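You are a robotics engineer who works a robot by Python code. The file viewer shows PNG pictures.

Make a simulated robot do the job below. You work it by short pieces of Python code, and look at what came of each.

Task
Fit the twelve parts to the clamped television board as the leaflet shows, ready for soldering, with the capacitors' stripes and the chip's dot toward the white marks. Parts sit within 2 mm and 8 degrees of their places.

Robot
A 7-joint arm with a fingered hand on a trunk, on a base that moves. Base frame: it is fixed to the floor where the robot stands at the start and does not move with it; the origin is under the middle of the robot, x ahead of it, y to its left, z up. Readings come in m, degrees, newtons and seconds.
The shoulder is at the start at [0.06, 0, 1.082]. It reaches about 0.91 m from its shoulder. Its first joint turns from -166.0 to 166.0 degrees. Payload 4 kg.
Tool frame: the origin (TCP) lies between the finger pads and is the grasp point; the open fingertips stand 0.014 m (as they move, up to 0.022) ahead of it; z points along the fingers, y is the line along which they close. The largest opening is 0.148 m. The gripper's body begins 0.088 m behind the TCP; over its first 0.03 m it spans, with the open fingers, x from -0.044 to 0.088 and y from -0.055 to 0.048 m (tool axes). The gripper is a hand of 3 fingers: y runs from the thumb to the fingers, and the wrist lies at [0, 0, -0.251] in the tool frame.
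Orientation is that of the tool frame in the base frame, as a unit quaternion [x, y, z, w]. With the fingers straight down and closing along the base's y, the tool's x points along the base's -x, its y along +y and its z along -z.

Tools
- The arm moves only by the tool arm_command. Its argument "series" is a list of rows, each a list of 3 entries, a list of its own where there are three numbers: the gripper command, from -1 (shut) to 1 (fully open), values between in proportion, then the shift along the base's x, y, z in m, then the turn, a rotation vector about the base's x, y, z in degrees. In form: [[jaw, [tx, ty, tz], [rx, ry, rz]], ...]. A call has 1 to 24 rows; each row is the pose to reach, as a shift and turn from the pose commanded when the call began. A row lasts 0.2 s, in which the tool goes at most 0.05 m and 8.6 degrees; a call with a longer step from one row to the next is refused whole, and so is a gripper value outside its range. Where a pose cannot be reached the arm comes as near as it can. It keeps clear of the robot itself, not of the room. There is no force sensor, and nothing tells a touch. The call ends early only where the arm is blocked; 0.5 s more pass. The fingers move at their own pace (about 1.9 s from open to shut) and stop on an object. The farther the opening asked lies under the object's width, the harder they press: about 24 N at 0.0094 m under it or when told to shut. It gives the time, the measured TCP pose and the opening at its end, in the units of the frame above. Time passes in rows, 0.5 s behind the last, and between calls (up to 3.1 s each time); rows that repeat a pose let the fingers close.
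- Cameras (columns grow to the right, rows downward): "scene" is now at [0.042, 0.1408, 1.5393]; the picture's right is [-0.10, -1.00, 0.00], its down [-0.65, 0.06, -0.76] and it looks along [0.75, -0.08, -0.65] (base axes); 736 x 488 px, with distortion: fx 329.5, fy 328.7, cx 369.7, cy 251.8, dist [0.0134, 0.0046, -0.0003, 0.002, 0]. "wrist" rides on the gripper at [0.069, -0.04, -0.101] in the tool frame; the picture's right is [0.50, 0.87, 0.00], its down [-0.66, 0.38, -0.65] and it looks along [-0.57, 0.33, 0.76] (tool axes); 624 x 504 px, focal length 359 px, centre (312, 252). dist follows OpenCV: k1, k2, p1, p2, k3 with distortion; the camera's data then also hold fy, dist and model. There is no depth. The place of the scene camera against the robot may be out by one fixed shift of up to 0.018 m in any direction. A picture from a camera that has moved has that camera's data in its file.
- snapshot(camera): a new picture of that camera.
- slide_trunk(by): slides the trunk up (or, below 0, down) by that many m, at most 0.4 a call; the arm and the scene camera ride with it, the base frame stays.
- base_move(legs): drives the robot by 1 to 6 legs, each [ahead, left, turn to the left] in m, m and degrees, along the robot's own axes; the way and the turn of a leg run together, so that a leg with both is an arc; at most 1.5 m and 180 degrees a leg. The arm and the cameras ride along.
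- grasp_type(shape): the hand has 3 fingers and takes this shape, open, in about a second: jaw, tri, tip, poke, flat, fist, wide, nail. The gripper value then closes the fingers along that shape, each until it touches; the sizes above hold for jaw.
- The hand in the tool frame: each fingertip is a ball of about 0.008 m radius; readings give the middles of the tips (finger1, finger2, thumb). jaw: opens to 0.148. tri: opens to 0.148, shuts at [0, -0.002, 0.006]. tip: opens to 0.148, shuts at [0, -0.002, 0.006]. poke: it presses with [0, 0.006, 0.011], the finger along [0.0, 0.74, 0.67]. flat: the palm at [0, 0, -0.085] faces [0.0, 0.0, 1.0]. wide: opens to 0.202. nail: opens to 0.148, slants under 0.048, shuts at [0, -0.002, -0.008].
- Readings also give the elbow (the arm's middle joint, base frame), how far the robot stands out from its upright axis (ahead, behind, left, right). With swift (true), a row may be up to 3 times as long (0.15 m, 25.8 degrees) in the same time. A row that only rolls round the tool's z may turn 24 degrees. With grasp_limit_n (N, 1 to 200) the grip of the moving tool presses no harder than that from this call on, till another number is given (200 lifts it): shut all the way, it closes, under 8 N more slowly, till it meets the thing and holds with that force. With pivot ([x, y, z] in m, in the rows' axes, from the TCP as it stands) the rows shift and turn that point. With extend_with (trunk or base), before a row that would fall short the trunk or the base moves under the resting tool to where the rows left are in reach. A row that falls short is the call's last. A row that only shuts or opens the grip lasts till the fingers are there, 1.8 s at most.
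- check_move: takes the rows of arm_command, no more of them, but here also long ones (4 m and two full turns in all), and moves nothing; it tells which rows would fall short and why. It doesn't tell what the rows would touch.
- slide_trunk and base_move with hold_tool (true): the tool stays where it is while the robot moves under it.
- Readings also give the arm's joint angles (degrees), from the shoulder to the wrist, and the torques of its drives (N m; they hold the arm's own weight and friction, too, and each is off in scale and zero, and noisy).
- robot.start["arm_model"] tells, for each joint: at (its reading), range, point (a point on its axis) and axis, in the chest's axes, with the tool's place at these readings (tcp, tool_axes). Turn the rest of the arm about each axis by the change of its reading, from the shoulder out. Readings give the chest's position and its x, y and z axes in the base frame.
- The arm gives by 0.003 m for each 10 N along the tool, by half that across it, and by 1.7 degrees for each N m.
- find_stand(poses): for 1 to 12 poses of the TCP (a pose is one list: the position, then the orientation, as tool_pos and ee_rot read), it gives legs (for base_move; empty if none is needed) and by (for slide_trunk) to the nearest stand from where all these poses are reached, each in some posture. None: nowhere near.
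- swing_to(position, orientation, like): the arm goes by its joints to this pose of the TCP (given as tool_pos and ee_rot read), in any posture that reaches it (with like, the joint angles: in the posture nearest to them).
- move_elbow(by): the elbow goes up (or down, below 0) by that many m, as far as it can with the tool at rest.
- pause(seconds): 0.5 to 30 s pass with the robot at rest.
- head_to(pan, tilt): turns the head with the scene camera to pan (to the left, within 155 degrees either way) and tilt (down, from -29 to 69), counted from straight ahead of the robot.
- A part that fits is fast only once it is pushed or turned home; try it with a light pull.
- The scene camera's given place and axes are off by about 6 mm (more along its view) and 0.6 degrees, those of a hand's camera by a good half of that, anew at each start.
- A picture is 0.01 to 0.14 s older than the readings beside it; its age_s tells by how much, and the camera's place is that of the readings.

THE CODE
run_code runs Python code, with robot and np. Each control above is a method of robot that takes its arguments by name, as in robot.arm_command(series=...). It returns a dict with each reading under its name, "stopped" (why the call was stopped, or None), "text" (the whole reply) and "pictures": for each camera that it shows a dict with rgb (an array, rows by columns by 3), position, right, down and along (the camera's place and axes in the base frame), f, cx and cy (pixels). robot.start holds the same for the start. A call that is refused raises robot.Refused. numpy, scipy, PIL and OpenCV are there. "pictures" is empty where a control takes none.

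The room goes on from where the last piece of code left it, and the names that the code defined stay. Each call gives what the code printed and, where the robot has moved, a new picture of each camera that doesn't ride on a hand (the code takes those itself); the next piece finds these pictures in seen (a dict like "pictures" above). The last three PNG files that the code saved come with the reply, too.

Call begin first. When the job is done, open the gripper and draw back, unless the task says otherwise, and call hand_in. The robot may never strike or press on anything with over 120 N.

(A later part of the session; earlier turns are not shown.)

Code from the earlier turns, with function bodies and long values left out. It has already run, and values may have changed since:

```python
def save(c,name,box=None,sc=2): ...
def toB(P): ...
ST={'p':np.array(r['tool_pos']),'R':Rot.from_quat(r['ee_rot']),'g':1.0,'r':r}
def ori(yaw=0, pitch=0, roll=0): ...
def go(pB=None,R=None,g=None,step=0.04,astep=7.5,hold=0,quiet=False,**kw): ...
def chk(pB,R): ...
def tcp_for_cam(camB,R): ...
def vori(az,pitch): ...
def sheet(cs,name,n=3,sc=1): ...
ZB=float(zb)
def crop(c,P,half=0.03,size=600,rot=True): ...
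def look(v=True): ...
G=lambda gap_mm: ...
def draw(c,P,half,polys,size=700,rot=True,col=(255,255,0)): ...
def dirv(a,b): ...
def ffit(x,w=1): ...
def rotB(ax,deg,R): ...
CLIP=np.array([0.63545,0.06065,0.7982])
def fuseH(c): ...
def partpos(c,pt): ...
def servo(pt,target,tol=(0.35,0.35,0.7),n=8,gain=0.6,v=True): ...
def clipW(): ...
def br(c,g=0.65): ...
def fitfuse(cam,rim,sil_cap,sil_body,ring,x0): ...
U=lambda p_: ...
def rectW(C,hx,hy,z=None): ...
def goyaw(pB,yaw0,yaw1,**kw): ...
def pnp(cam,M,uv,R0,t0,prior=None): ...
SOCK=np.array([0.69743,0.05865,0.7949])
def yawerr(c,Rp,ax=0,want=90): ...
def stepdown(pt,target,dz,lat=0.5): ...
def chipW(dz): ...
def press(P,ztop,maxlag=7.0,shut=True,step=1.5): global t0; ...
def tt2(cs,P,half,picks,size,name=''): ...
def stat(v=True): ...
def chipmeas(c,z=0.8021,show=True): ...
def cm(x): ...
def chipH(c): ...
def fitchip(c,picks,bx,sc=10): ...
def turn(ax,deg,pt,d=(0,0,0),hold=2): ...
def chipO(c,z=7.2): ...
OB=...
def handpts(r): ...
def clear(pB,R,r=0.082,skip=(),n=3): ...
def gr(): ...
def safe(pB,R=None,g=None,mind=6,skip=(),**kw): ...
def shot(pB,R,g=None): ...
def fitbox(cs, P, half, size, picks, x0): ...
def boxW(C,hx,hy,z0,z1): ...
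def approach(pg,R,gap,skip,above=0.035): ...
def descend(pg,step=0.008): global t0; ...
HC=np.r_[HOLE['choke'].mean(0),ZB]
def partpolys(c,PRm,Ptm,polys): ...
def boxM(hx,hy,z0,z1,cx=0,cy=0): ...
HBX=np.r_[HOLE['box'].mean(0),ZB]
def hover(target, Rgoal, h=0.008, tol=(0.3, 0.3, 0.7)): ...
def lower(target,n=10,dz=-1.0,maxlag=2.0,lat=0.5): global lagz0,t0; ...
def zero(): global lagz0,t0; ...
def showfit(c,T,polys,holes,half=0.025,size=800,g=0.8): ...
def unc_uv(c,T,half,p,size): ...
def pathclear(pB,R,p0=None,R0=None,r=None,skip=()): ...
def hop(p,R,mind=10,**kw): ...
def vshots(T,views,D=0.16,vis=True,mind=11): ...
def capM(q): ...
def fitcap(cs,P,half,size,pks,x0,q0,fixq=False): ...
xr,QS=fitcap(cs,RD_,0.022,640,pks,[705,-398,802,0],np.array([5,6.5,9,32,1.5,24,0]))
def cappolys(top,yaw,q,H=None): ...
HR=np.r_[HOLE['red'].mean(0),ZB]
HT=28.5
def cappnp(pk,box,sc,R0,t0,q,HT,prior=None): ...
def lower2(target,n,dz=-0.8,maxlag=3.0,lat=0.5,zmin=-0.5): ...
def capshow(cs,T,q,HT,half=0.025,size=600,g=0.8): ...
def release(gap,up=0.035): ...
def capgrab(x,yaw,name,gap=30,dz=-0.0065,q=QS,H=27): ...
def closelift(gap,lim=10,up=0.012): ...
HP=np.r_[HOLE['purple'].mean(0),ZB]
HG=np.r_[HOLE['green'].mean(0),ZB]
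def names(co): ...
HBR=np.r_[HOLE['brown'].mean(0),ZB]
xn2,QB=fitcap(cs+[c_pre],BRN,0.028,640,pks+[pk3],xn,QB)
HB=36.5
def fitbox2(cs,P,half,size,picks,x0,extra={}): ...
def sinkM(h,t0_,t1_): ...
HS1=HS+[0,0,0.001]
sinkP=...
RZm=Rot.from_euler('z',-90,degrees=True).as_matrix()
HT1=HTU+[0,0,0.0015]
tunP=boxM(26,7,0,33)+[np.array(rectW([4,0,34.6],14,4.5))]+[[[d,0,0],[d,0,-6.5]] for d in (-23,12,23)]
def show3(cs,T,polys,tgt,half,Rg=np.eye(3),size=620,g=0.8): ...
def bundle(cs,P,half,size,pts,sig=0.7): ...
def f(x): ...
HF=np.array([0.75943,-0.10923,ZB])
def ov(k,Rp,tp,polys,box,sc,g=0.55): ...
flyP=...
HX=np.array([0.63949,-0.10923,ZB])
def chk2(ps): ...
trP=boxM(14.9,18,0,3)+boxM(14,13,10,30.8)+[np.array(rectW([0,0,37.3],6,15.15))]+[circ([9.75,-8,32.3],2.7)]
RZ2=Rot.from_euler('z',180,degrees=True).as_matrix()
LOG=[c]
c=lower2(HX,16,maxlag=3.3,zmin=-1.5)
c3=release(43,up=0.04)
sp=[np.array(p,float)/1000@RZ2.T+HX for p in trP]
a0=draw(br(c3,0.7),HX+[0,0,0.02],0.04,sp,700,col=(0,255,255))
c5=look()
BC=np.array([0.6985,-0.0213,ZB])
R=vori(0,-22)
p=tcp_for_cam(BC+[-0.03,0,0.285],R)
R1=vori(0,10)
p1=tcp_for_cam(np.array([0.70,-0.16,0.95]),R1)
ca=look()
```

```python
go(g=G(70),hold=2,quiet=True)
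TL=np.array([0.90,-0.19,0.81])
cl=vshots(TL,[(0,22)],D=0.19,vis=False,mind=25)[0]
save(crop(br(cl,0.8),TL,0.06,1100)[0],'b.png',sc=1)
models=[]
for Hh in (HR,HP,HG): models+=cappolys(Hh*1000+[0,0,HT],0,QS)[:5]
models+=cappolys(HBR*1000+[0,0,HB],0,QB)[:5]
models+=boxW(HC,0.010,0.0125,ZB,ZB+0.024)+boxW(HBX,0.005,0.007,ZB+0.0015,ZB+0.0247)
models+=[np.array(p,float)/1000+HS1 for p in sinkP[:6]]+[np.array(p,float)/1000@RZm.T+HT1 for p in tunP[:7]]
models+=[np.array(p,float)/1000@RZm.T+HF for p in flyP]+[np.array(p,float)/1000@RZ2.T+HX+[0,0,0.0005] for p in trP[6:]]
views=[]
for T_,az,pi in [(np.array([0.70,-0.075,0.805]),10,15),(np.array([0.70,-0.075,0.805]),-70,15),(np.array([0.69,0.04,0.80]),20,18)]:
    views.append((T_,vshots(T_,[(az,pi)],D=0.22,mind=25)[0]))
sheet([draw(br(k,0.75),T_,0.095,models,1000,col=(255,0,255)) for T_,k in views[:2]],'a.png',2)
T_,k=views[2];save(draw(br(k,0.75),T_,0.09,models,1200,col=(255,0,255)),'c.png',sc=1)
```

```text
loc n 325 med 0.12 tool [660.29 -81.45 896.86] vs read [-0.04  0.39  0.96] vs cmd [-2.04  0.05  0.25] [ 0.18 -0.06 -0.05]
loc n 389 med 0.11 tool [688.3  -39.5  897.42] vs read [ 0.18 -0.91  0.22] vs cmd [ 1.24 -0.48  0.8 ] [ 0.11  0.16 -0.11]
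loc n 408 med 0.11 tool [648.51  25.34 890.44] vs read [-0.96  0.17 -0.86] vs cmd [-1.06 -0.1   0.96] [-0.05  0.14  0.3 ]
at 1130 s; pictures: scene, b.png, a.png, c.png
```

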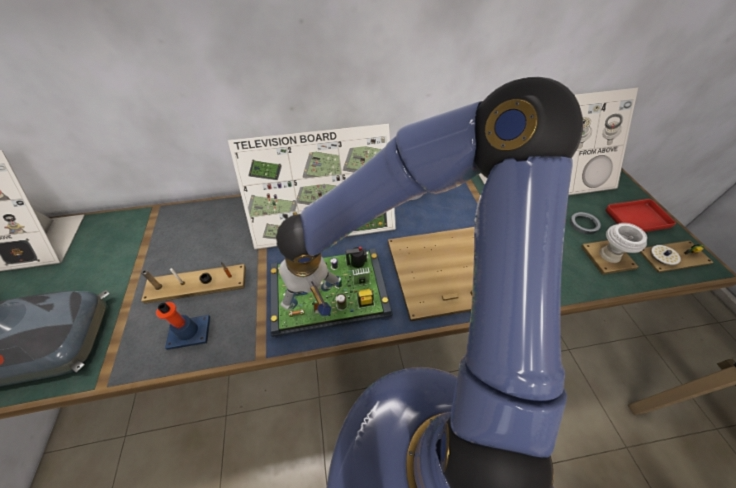

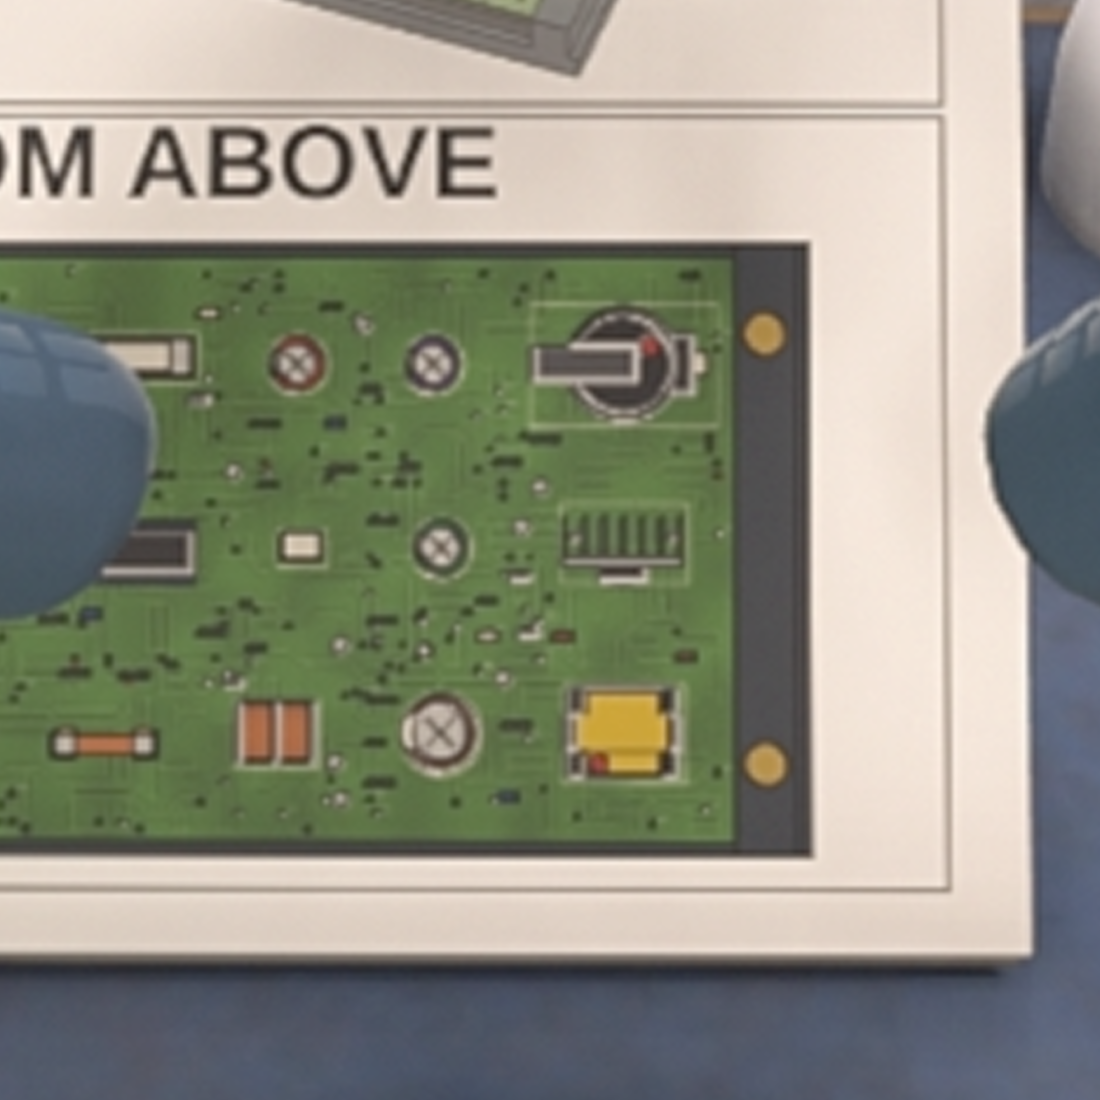

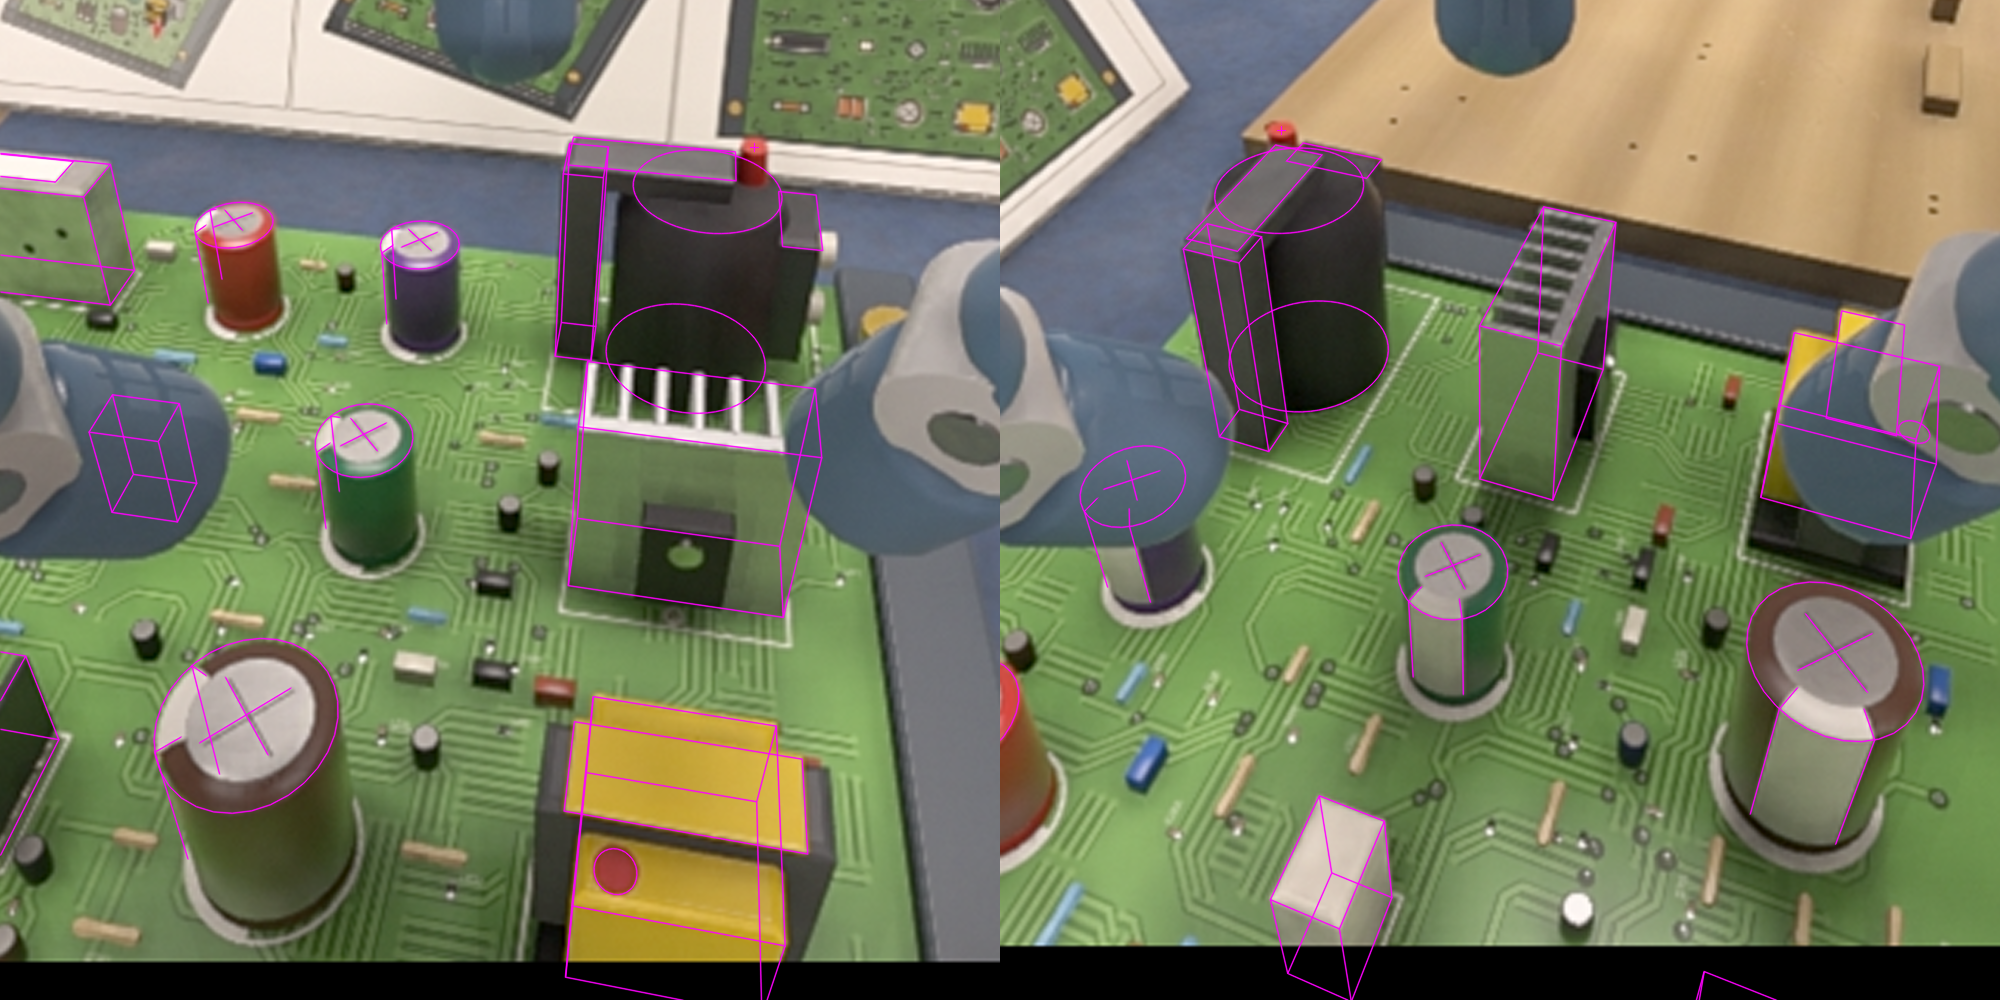

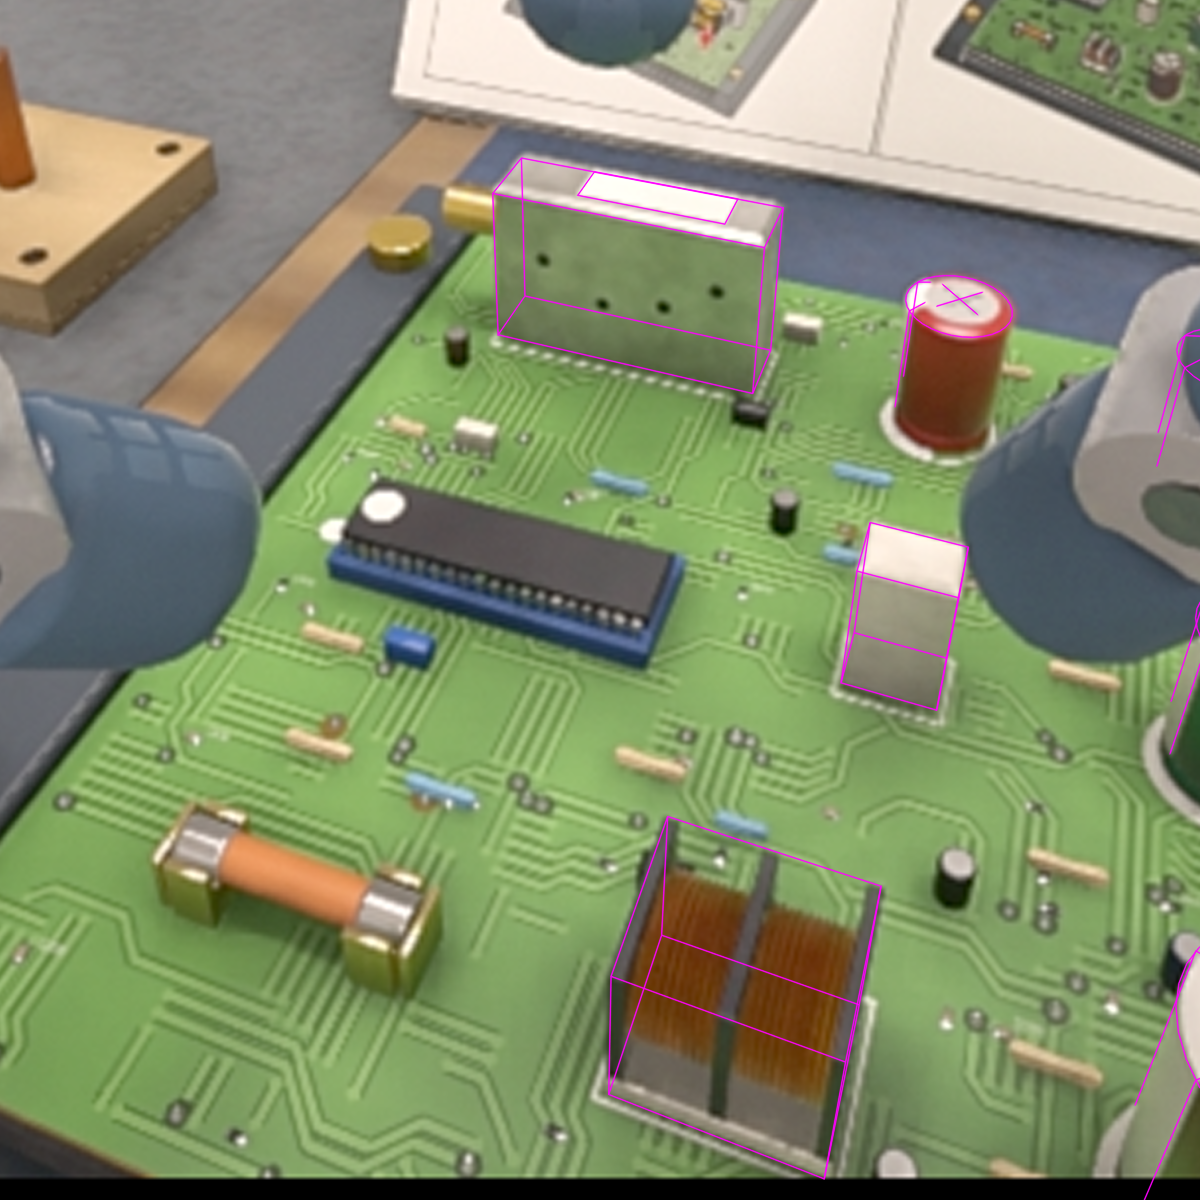

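```python
print(SOCK*1000,CLIP)
go(g=G(90),hold=2,quiet=True)
CH=np.array([0.6974,0.05865,ZB+0.006]);FU=np.array([0.63545,0.06065,ZB+0.006])
k1=vshots(CH,[(-10,32)],D=0.16,mind=14)[0]
k2=vshots(CH,[(-75,32)],D=0.16,mind=14)[0]
k3=vshots(FU,[(-10,32)],D=0.15,mind=14)[0]
sheet([crop(br(k1,0.7),CH,0.034,900)[0],crop(br(k2,0.7),CH,0.03,900)[0]],'a.png',2)
save(crop(br(k3,0.7),FU,0.025,900)[0],'b.png',sc=1)
```

```text
[697.43  58.65 794.9 ] [0.6354 0.0607 0.7982]
loc n 162 med 0.12 tool [659.82  65.87 858.57] vs read [0.63 0.31 0.37] vs cmd [0.   0.45 2.11] [-0.17 -0.   -0.02]
loc n 278 med 0.11 tool [692.75  78.98 846.51] vs read [-0.52 -1.26  0.31] vs cmd [ 0.75 -0.39  0.95] [ 0.2   0.31 -0.27]
loc n 151 med 0.1 tool [618.92  63.89 844.32] vs read [ 0.28 -0.08  0.52] vs cmd [0.4  0.11 1.48] [-0.03 -0.02  0.24]
at 1138 s; pictures: scene, a.png, b.png
```

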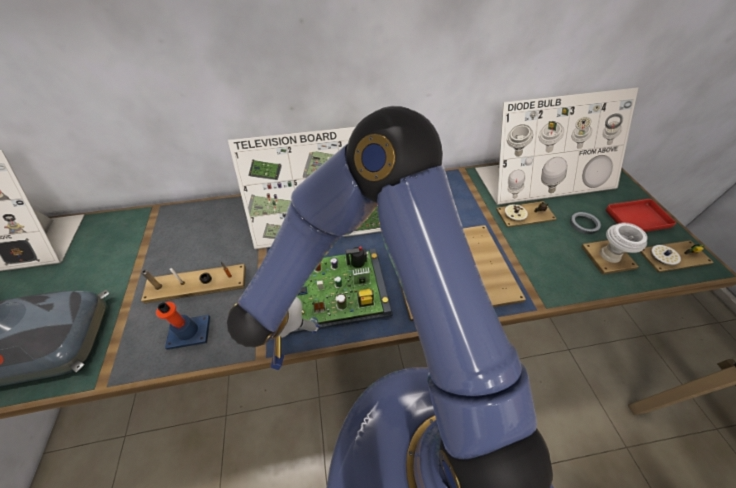

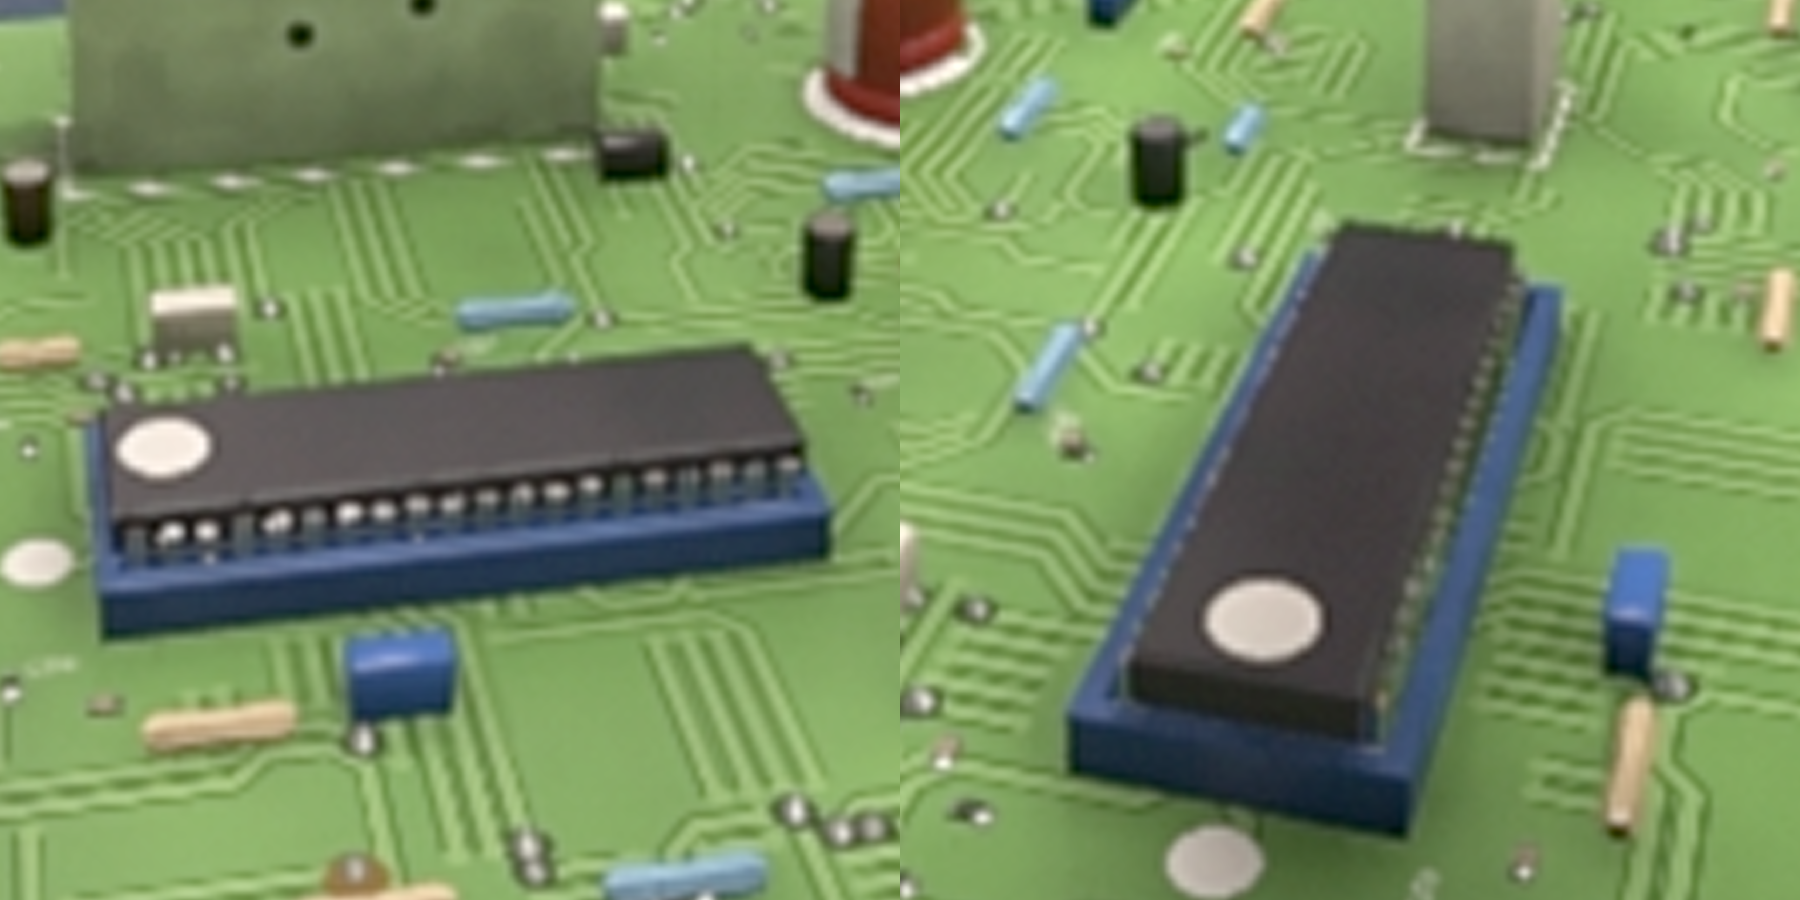

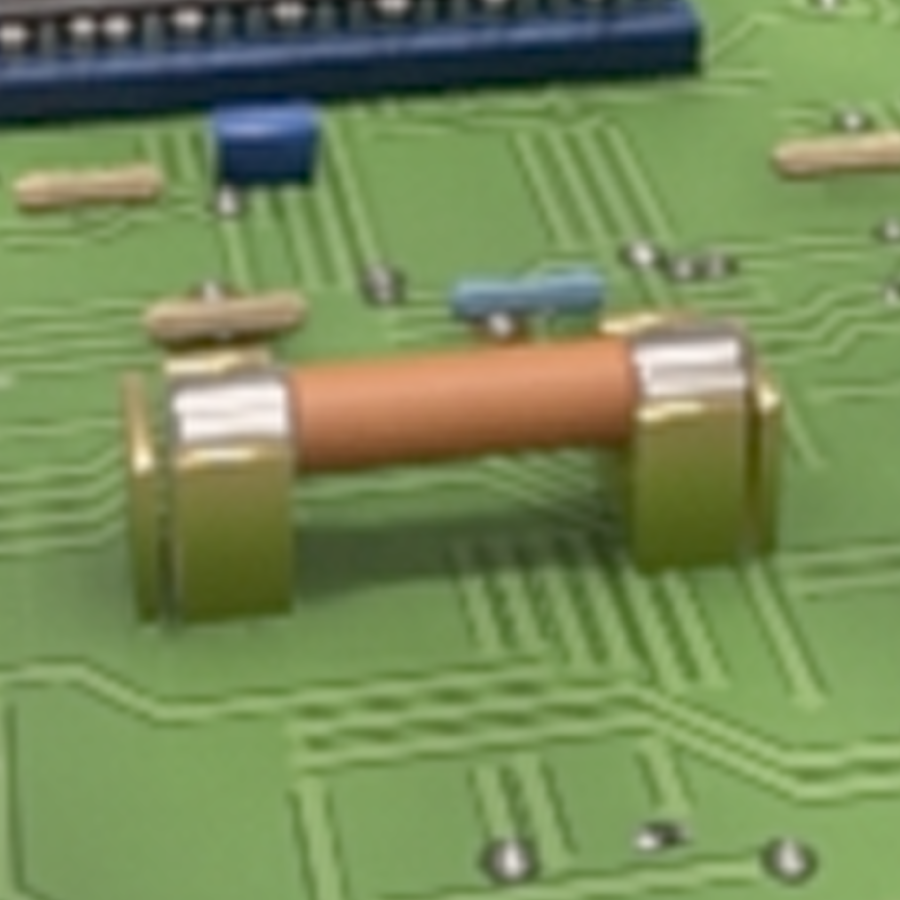

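```python
safe(toB(ST['p'])+[0,0,0.09],quiet=True,step=0.02)
safe(np.array([0.66,-0.2,0.99]),ori(-40),1.0,hold=8,quiet=True,grasp_limit_n=200)
safe(np.array([0.60,-0.36,1.02]),ori(-40),1.0,hold=3,quiet=True)
print(ST['r']['text'])
s=robot.snapshot(camera='scene')['pictures']['scene']
save(s['rgb'],'a.png',box=(210,110,560,350),sc=4.5)
```

```text
t: 1143.8
tool_pos: [0.7025, -0.0413, 1.0238]
ee_rot: [0.109, 0.994, 0.002, 0.001]
finger_gap: 0.1473
shape: jaw
fingertips: [[0.0703, 0.0413, 0.0055], [-0.0724, 0.0412, 0.0063], [-0.0003, -0.0822, 0.0056]]
joint angles: [92.0, 41.1, 89.6, 112.0, -43.2, 73.2, -37.3]
joint torques: [0.22, -7.38, 5.53, -4.7, -0.05, 0.12, 0.06]
elbow: [0.4444, -0.2287, 1.3429]
joints allow a turn about the tool's z of: [240.0, -160.0]
trunk travel left (down, up): [-0.524, 0.066]
robot x, y, heading: [0.2628, -0.0696, 27.7]
stands out: [0.496, 0.353, 0.325, 0.32]
chest position: [0.2618, -0.073, 1.0882]
chest axes: [[0.8849, 0.4658, 0.0], [-0.4658, 0.8849, 0.0001], [0.0001, -0.0001, 1.0]]
head pan, tilt: [-10.1, 52.1]
at 1144 s; pictures: scene, a.png
```

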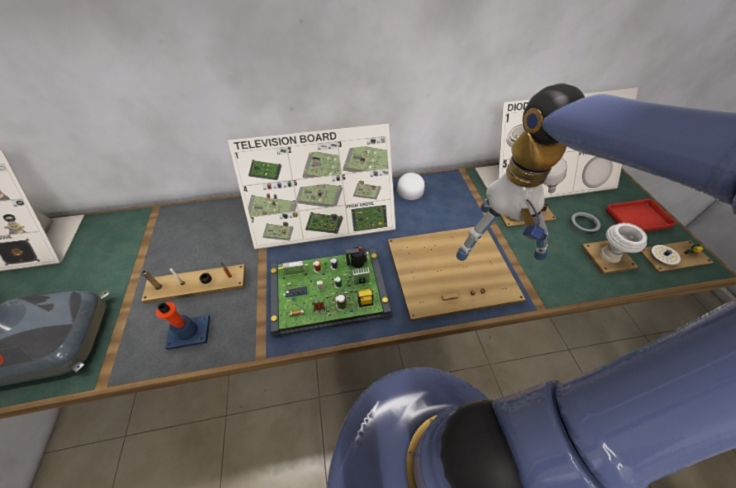

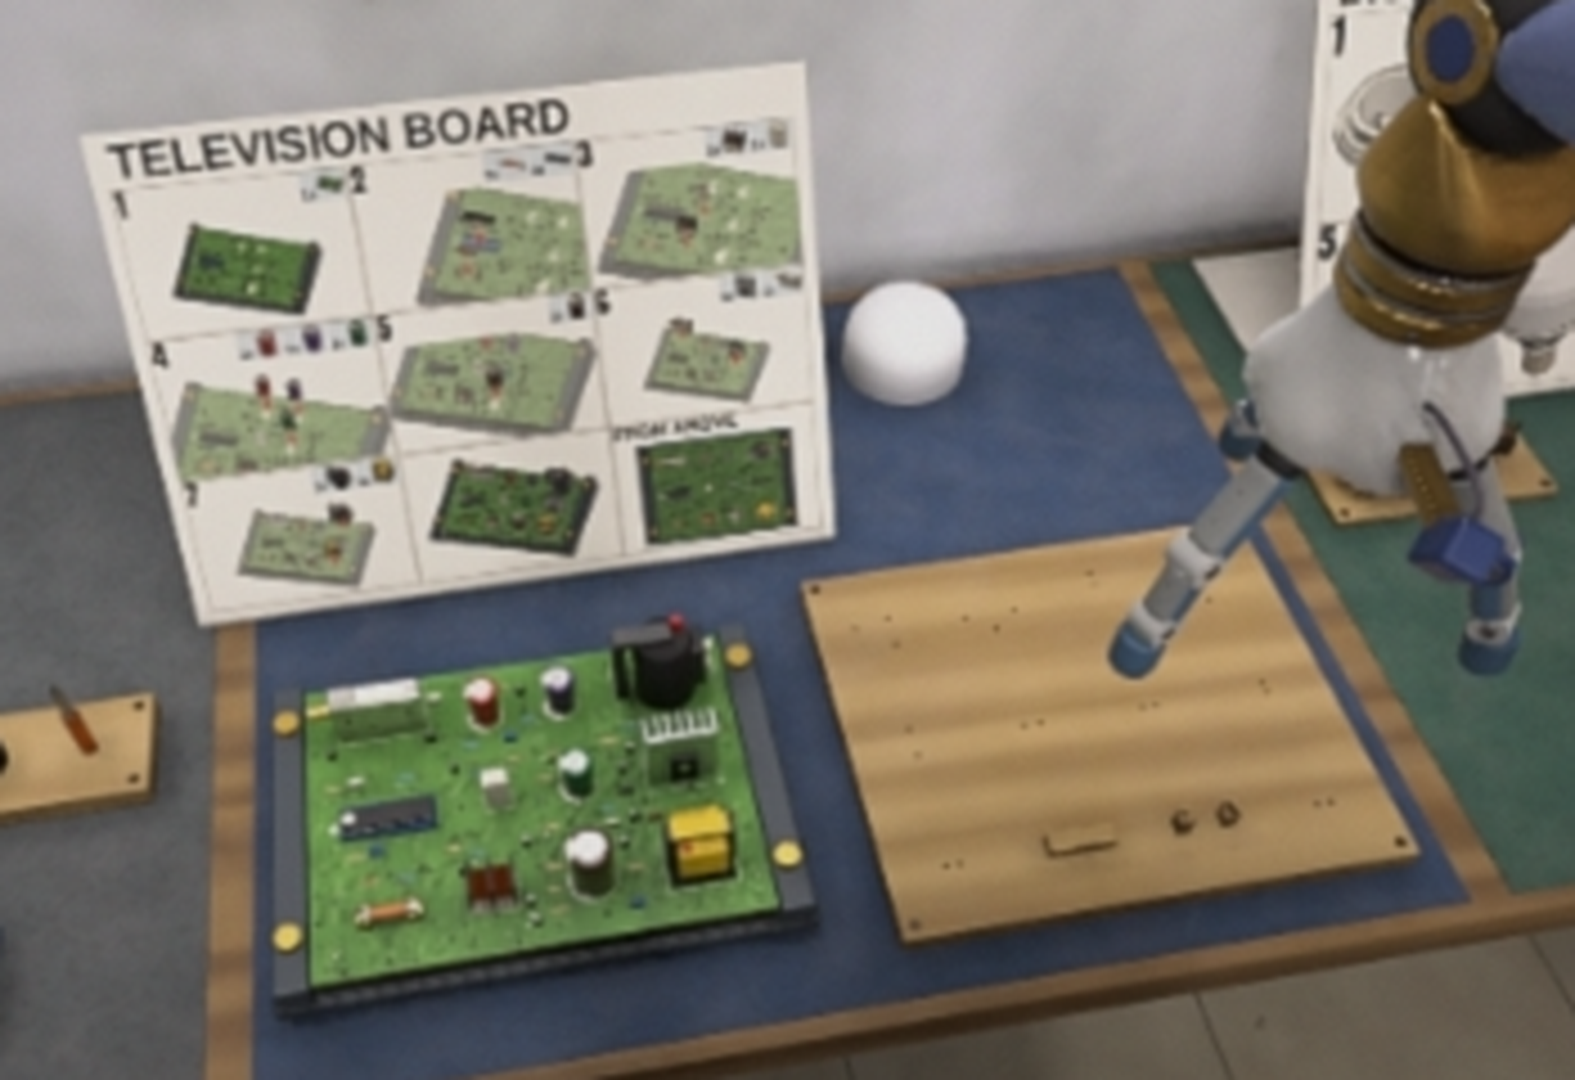

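Request:
hand_in()

```text
Handed in.
```

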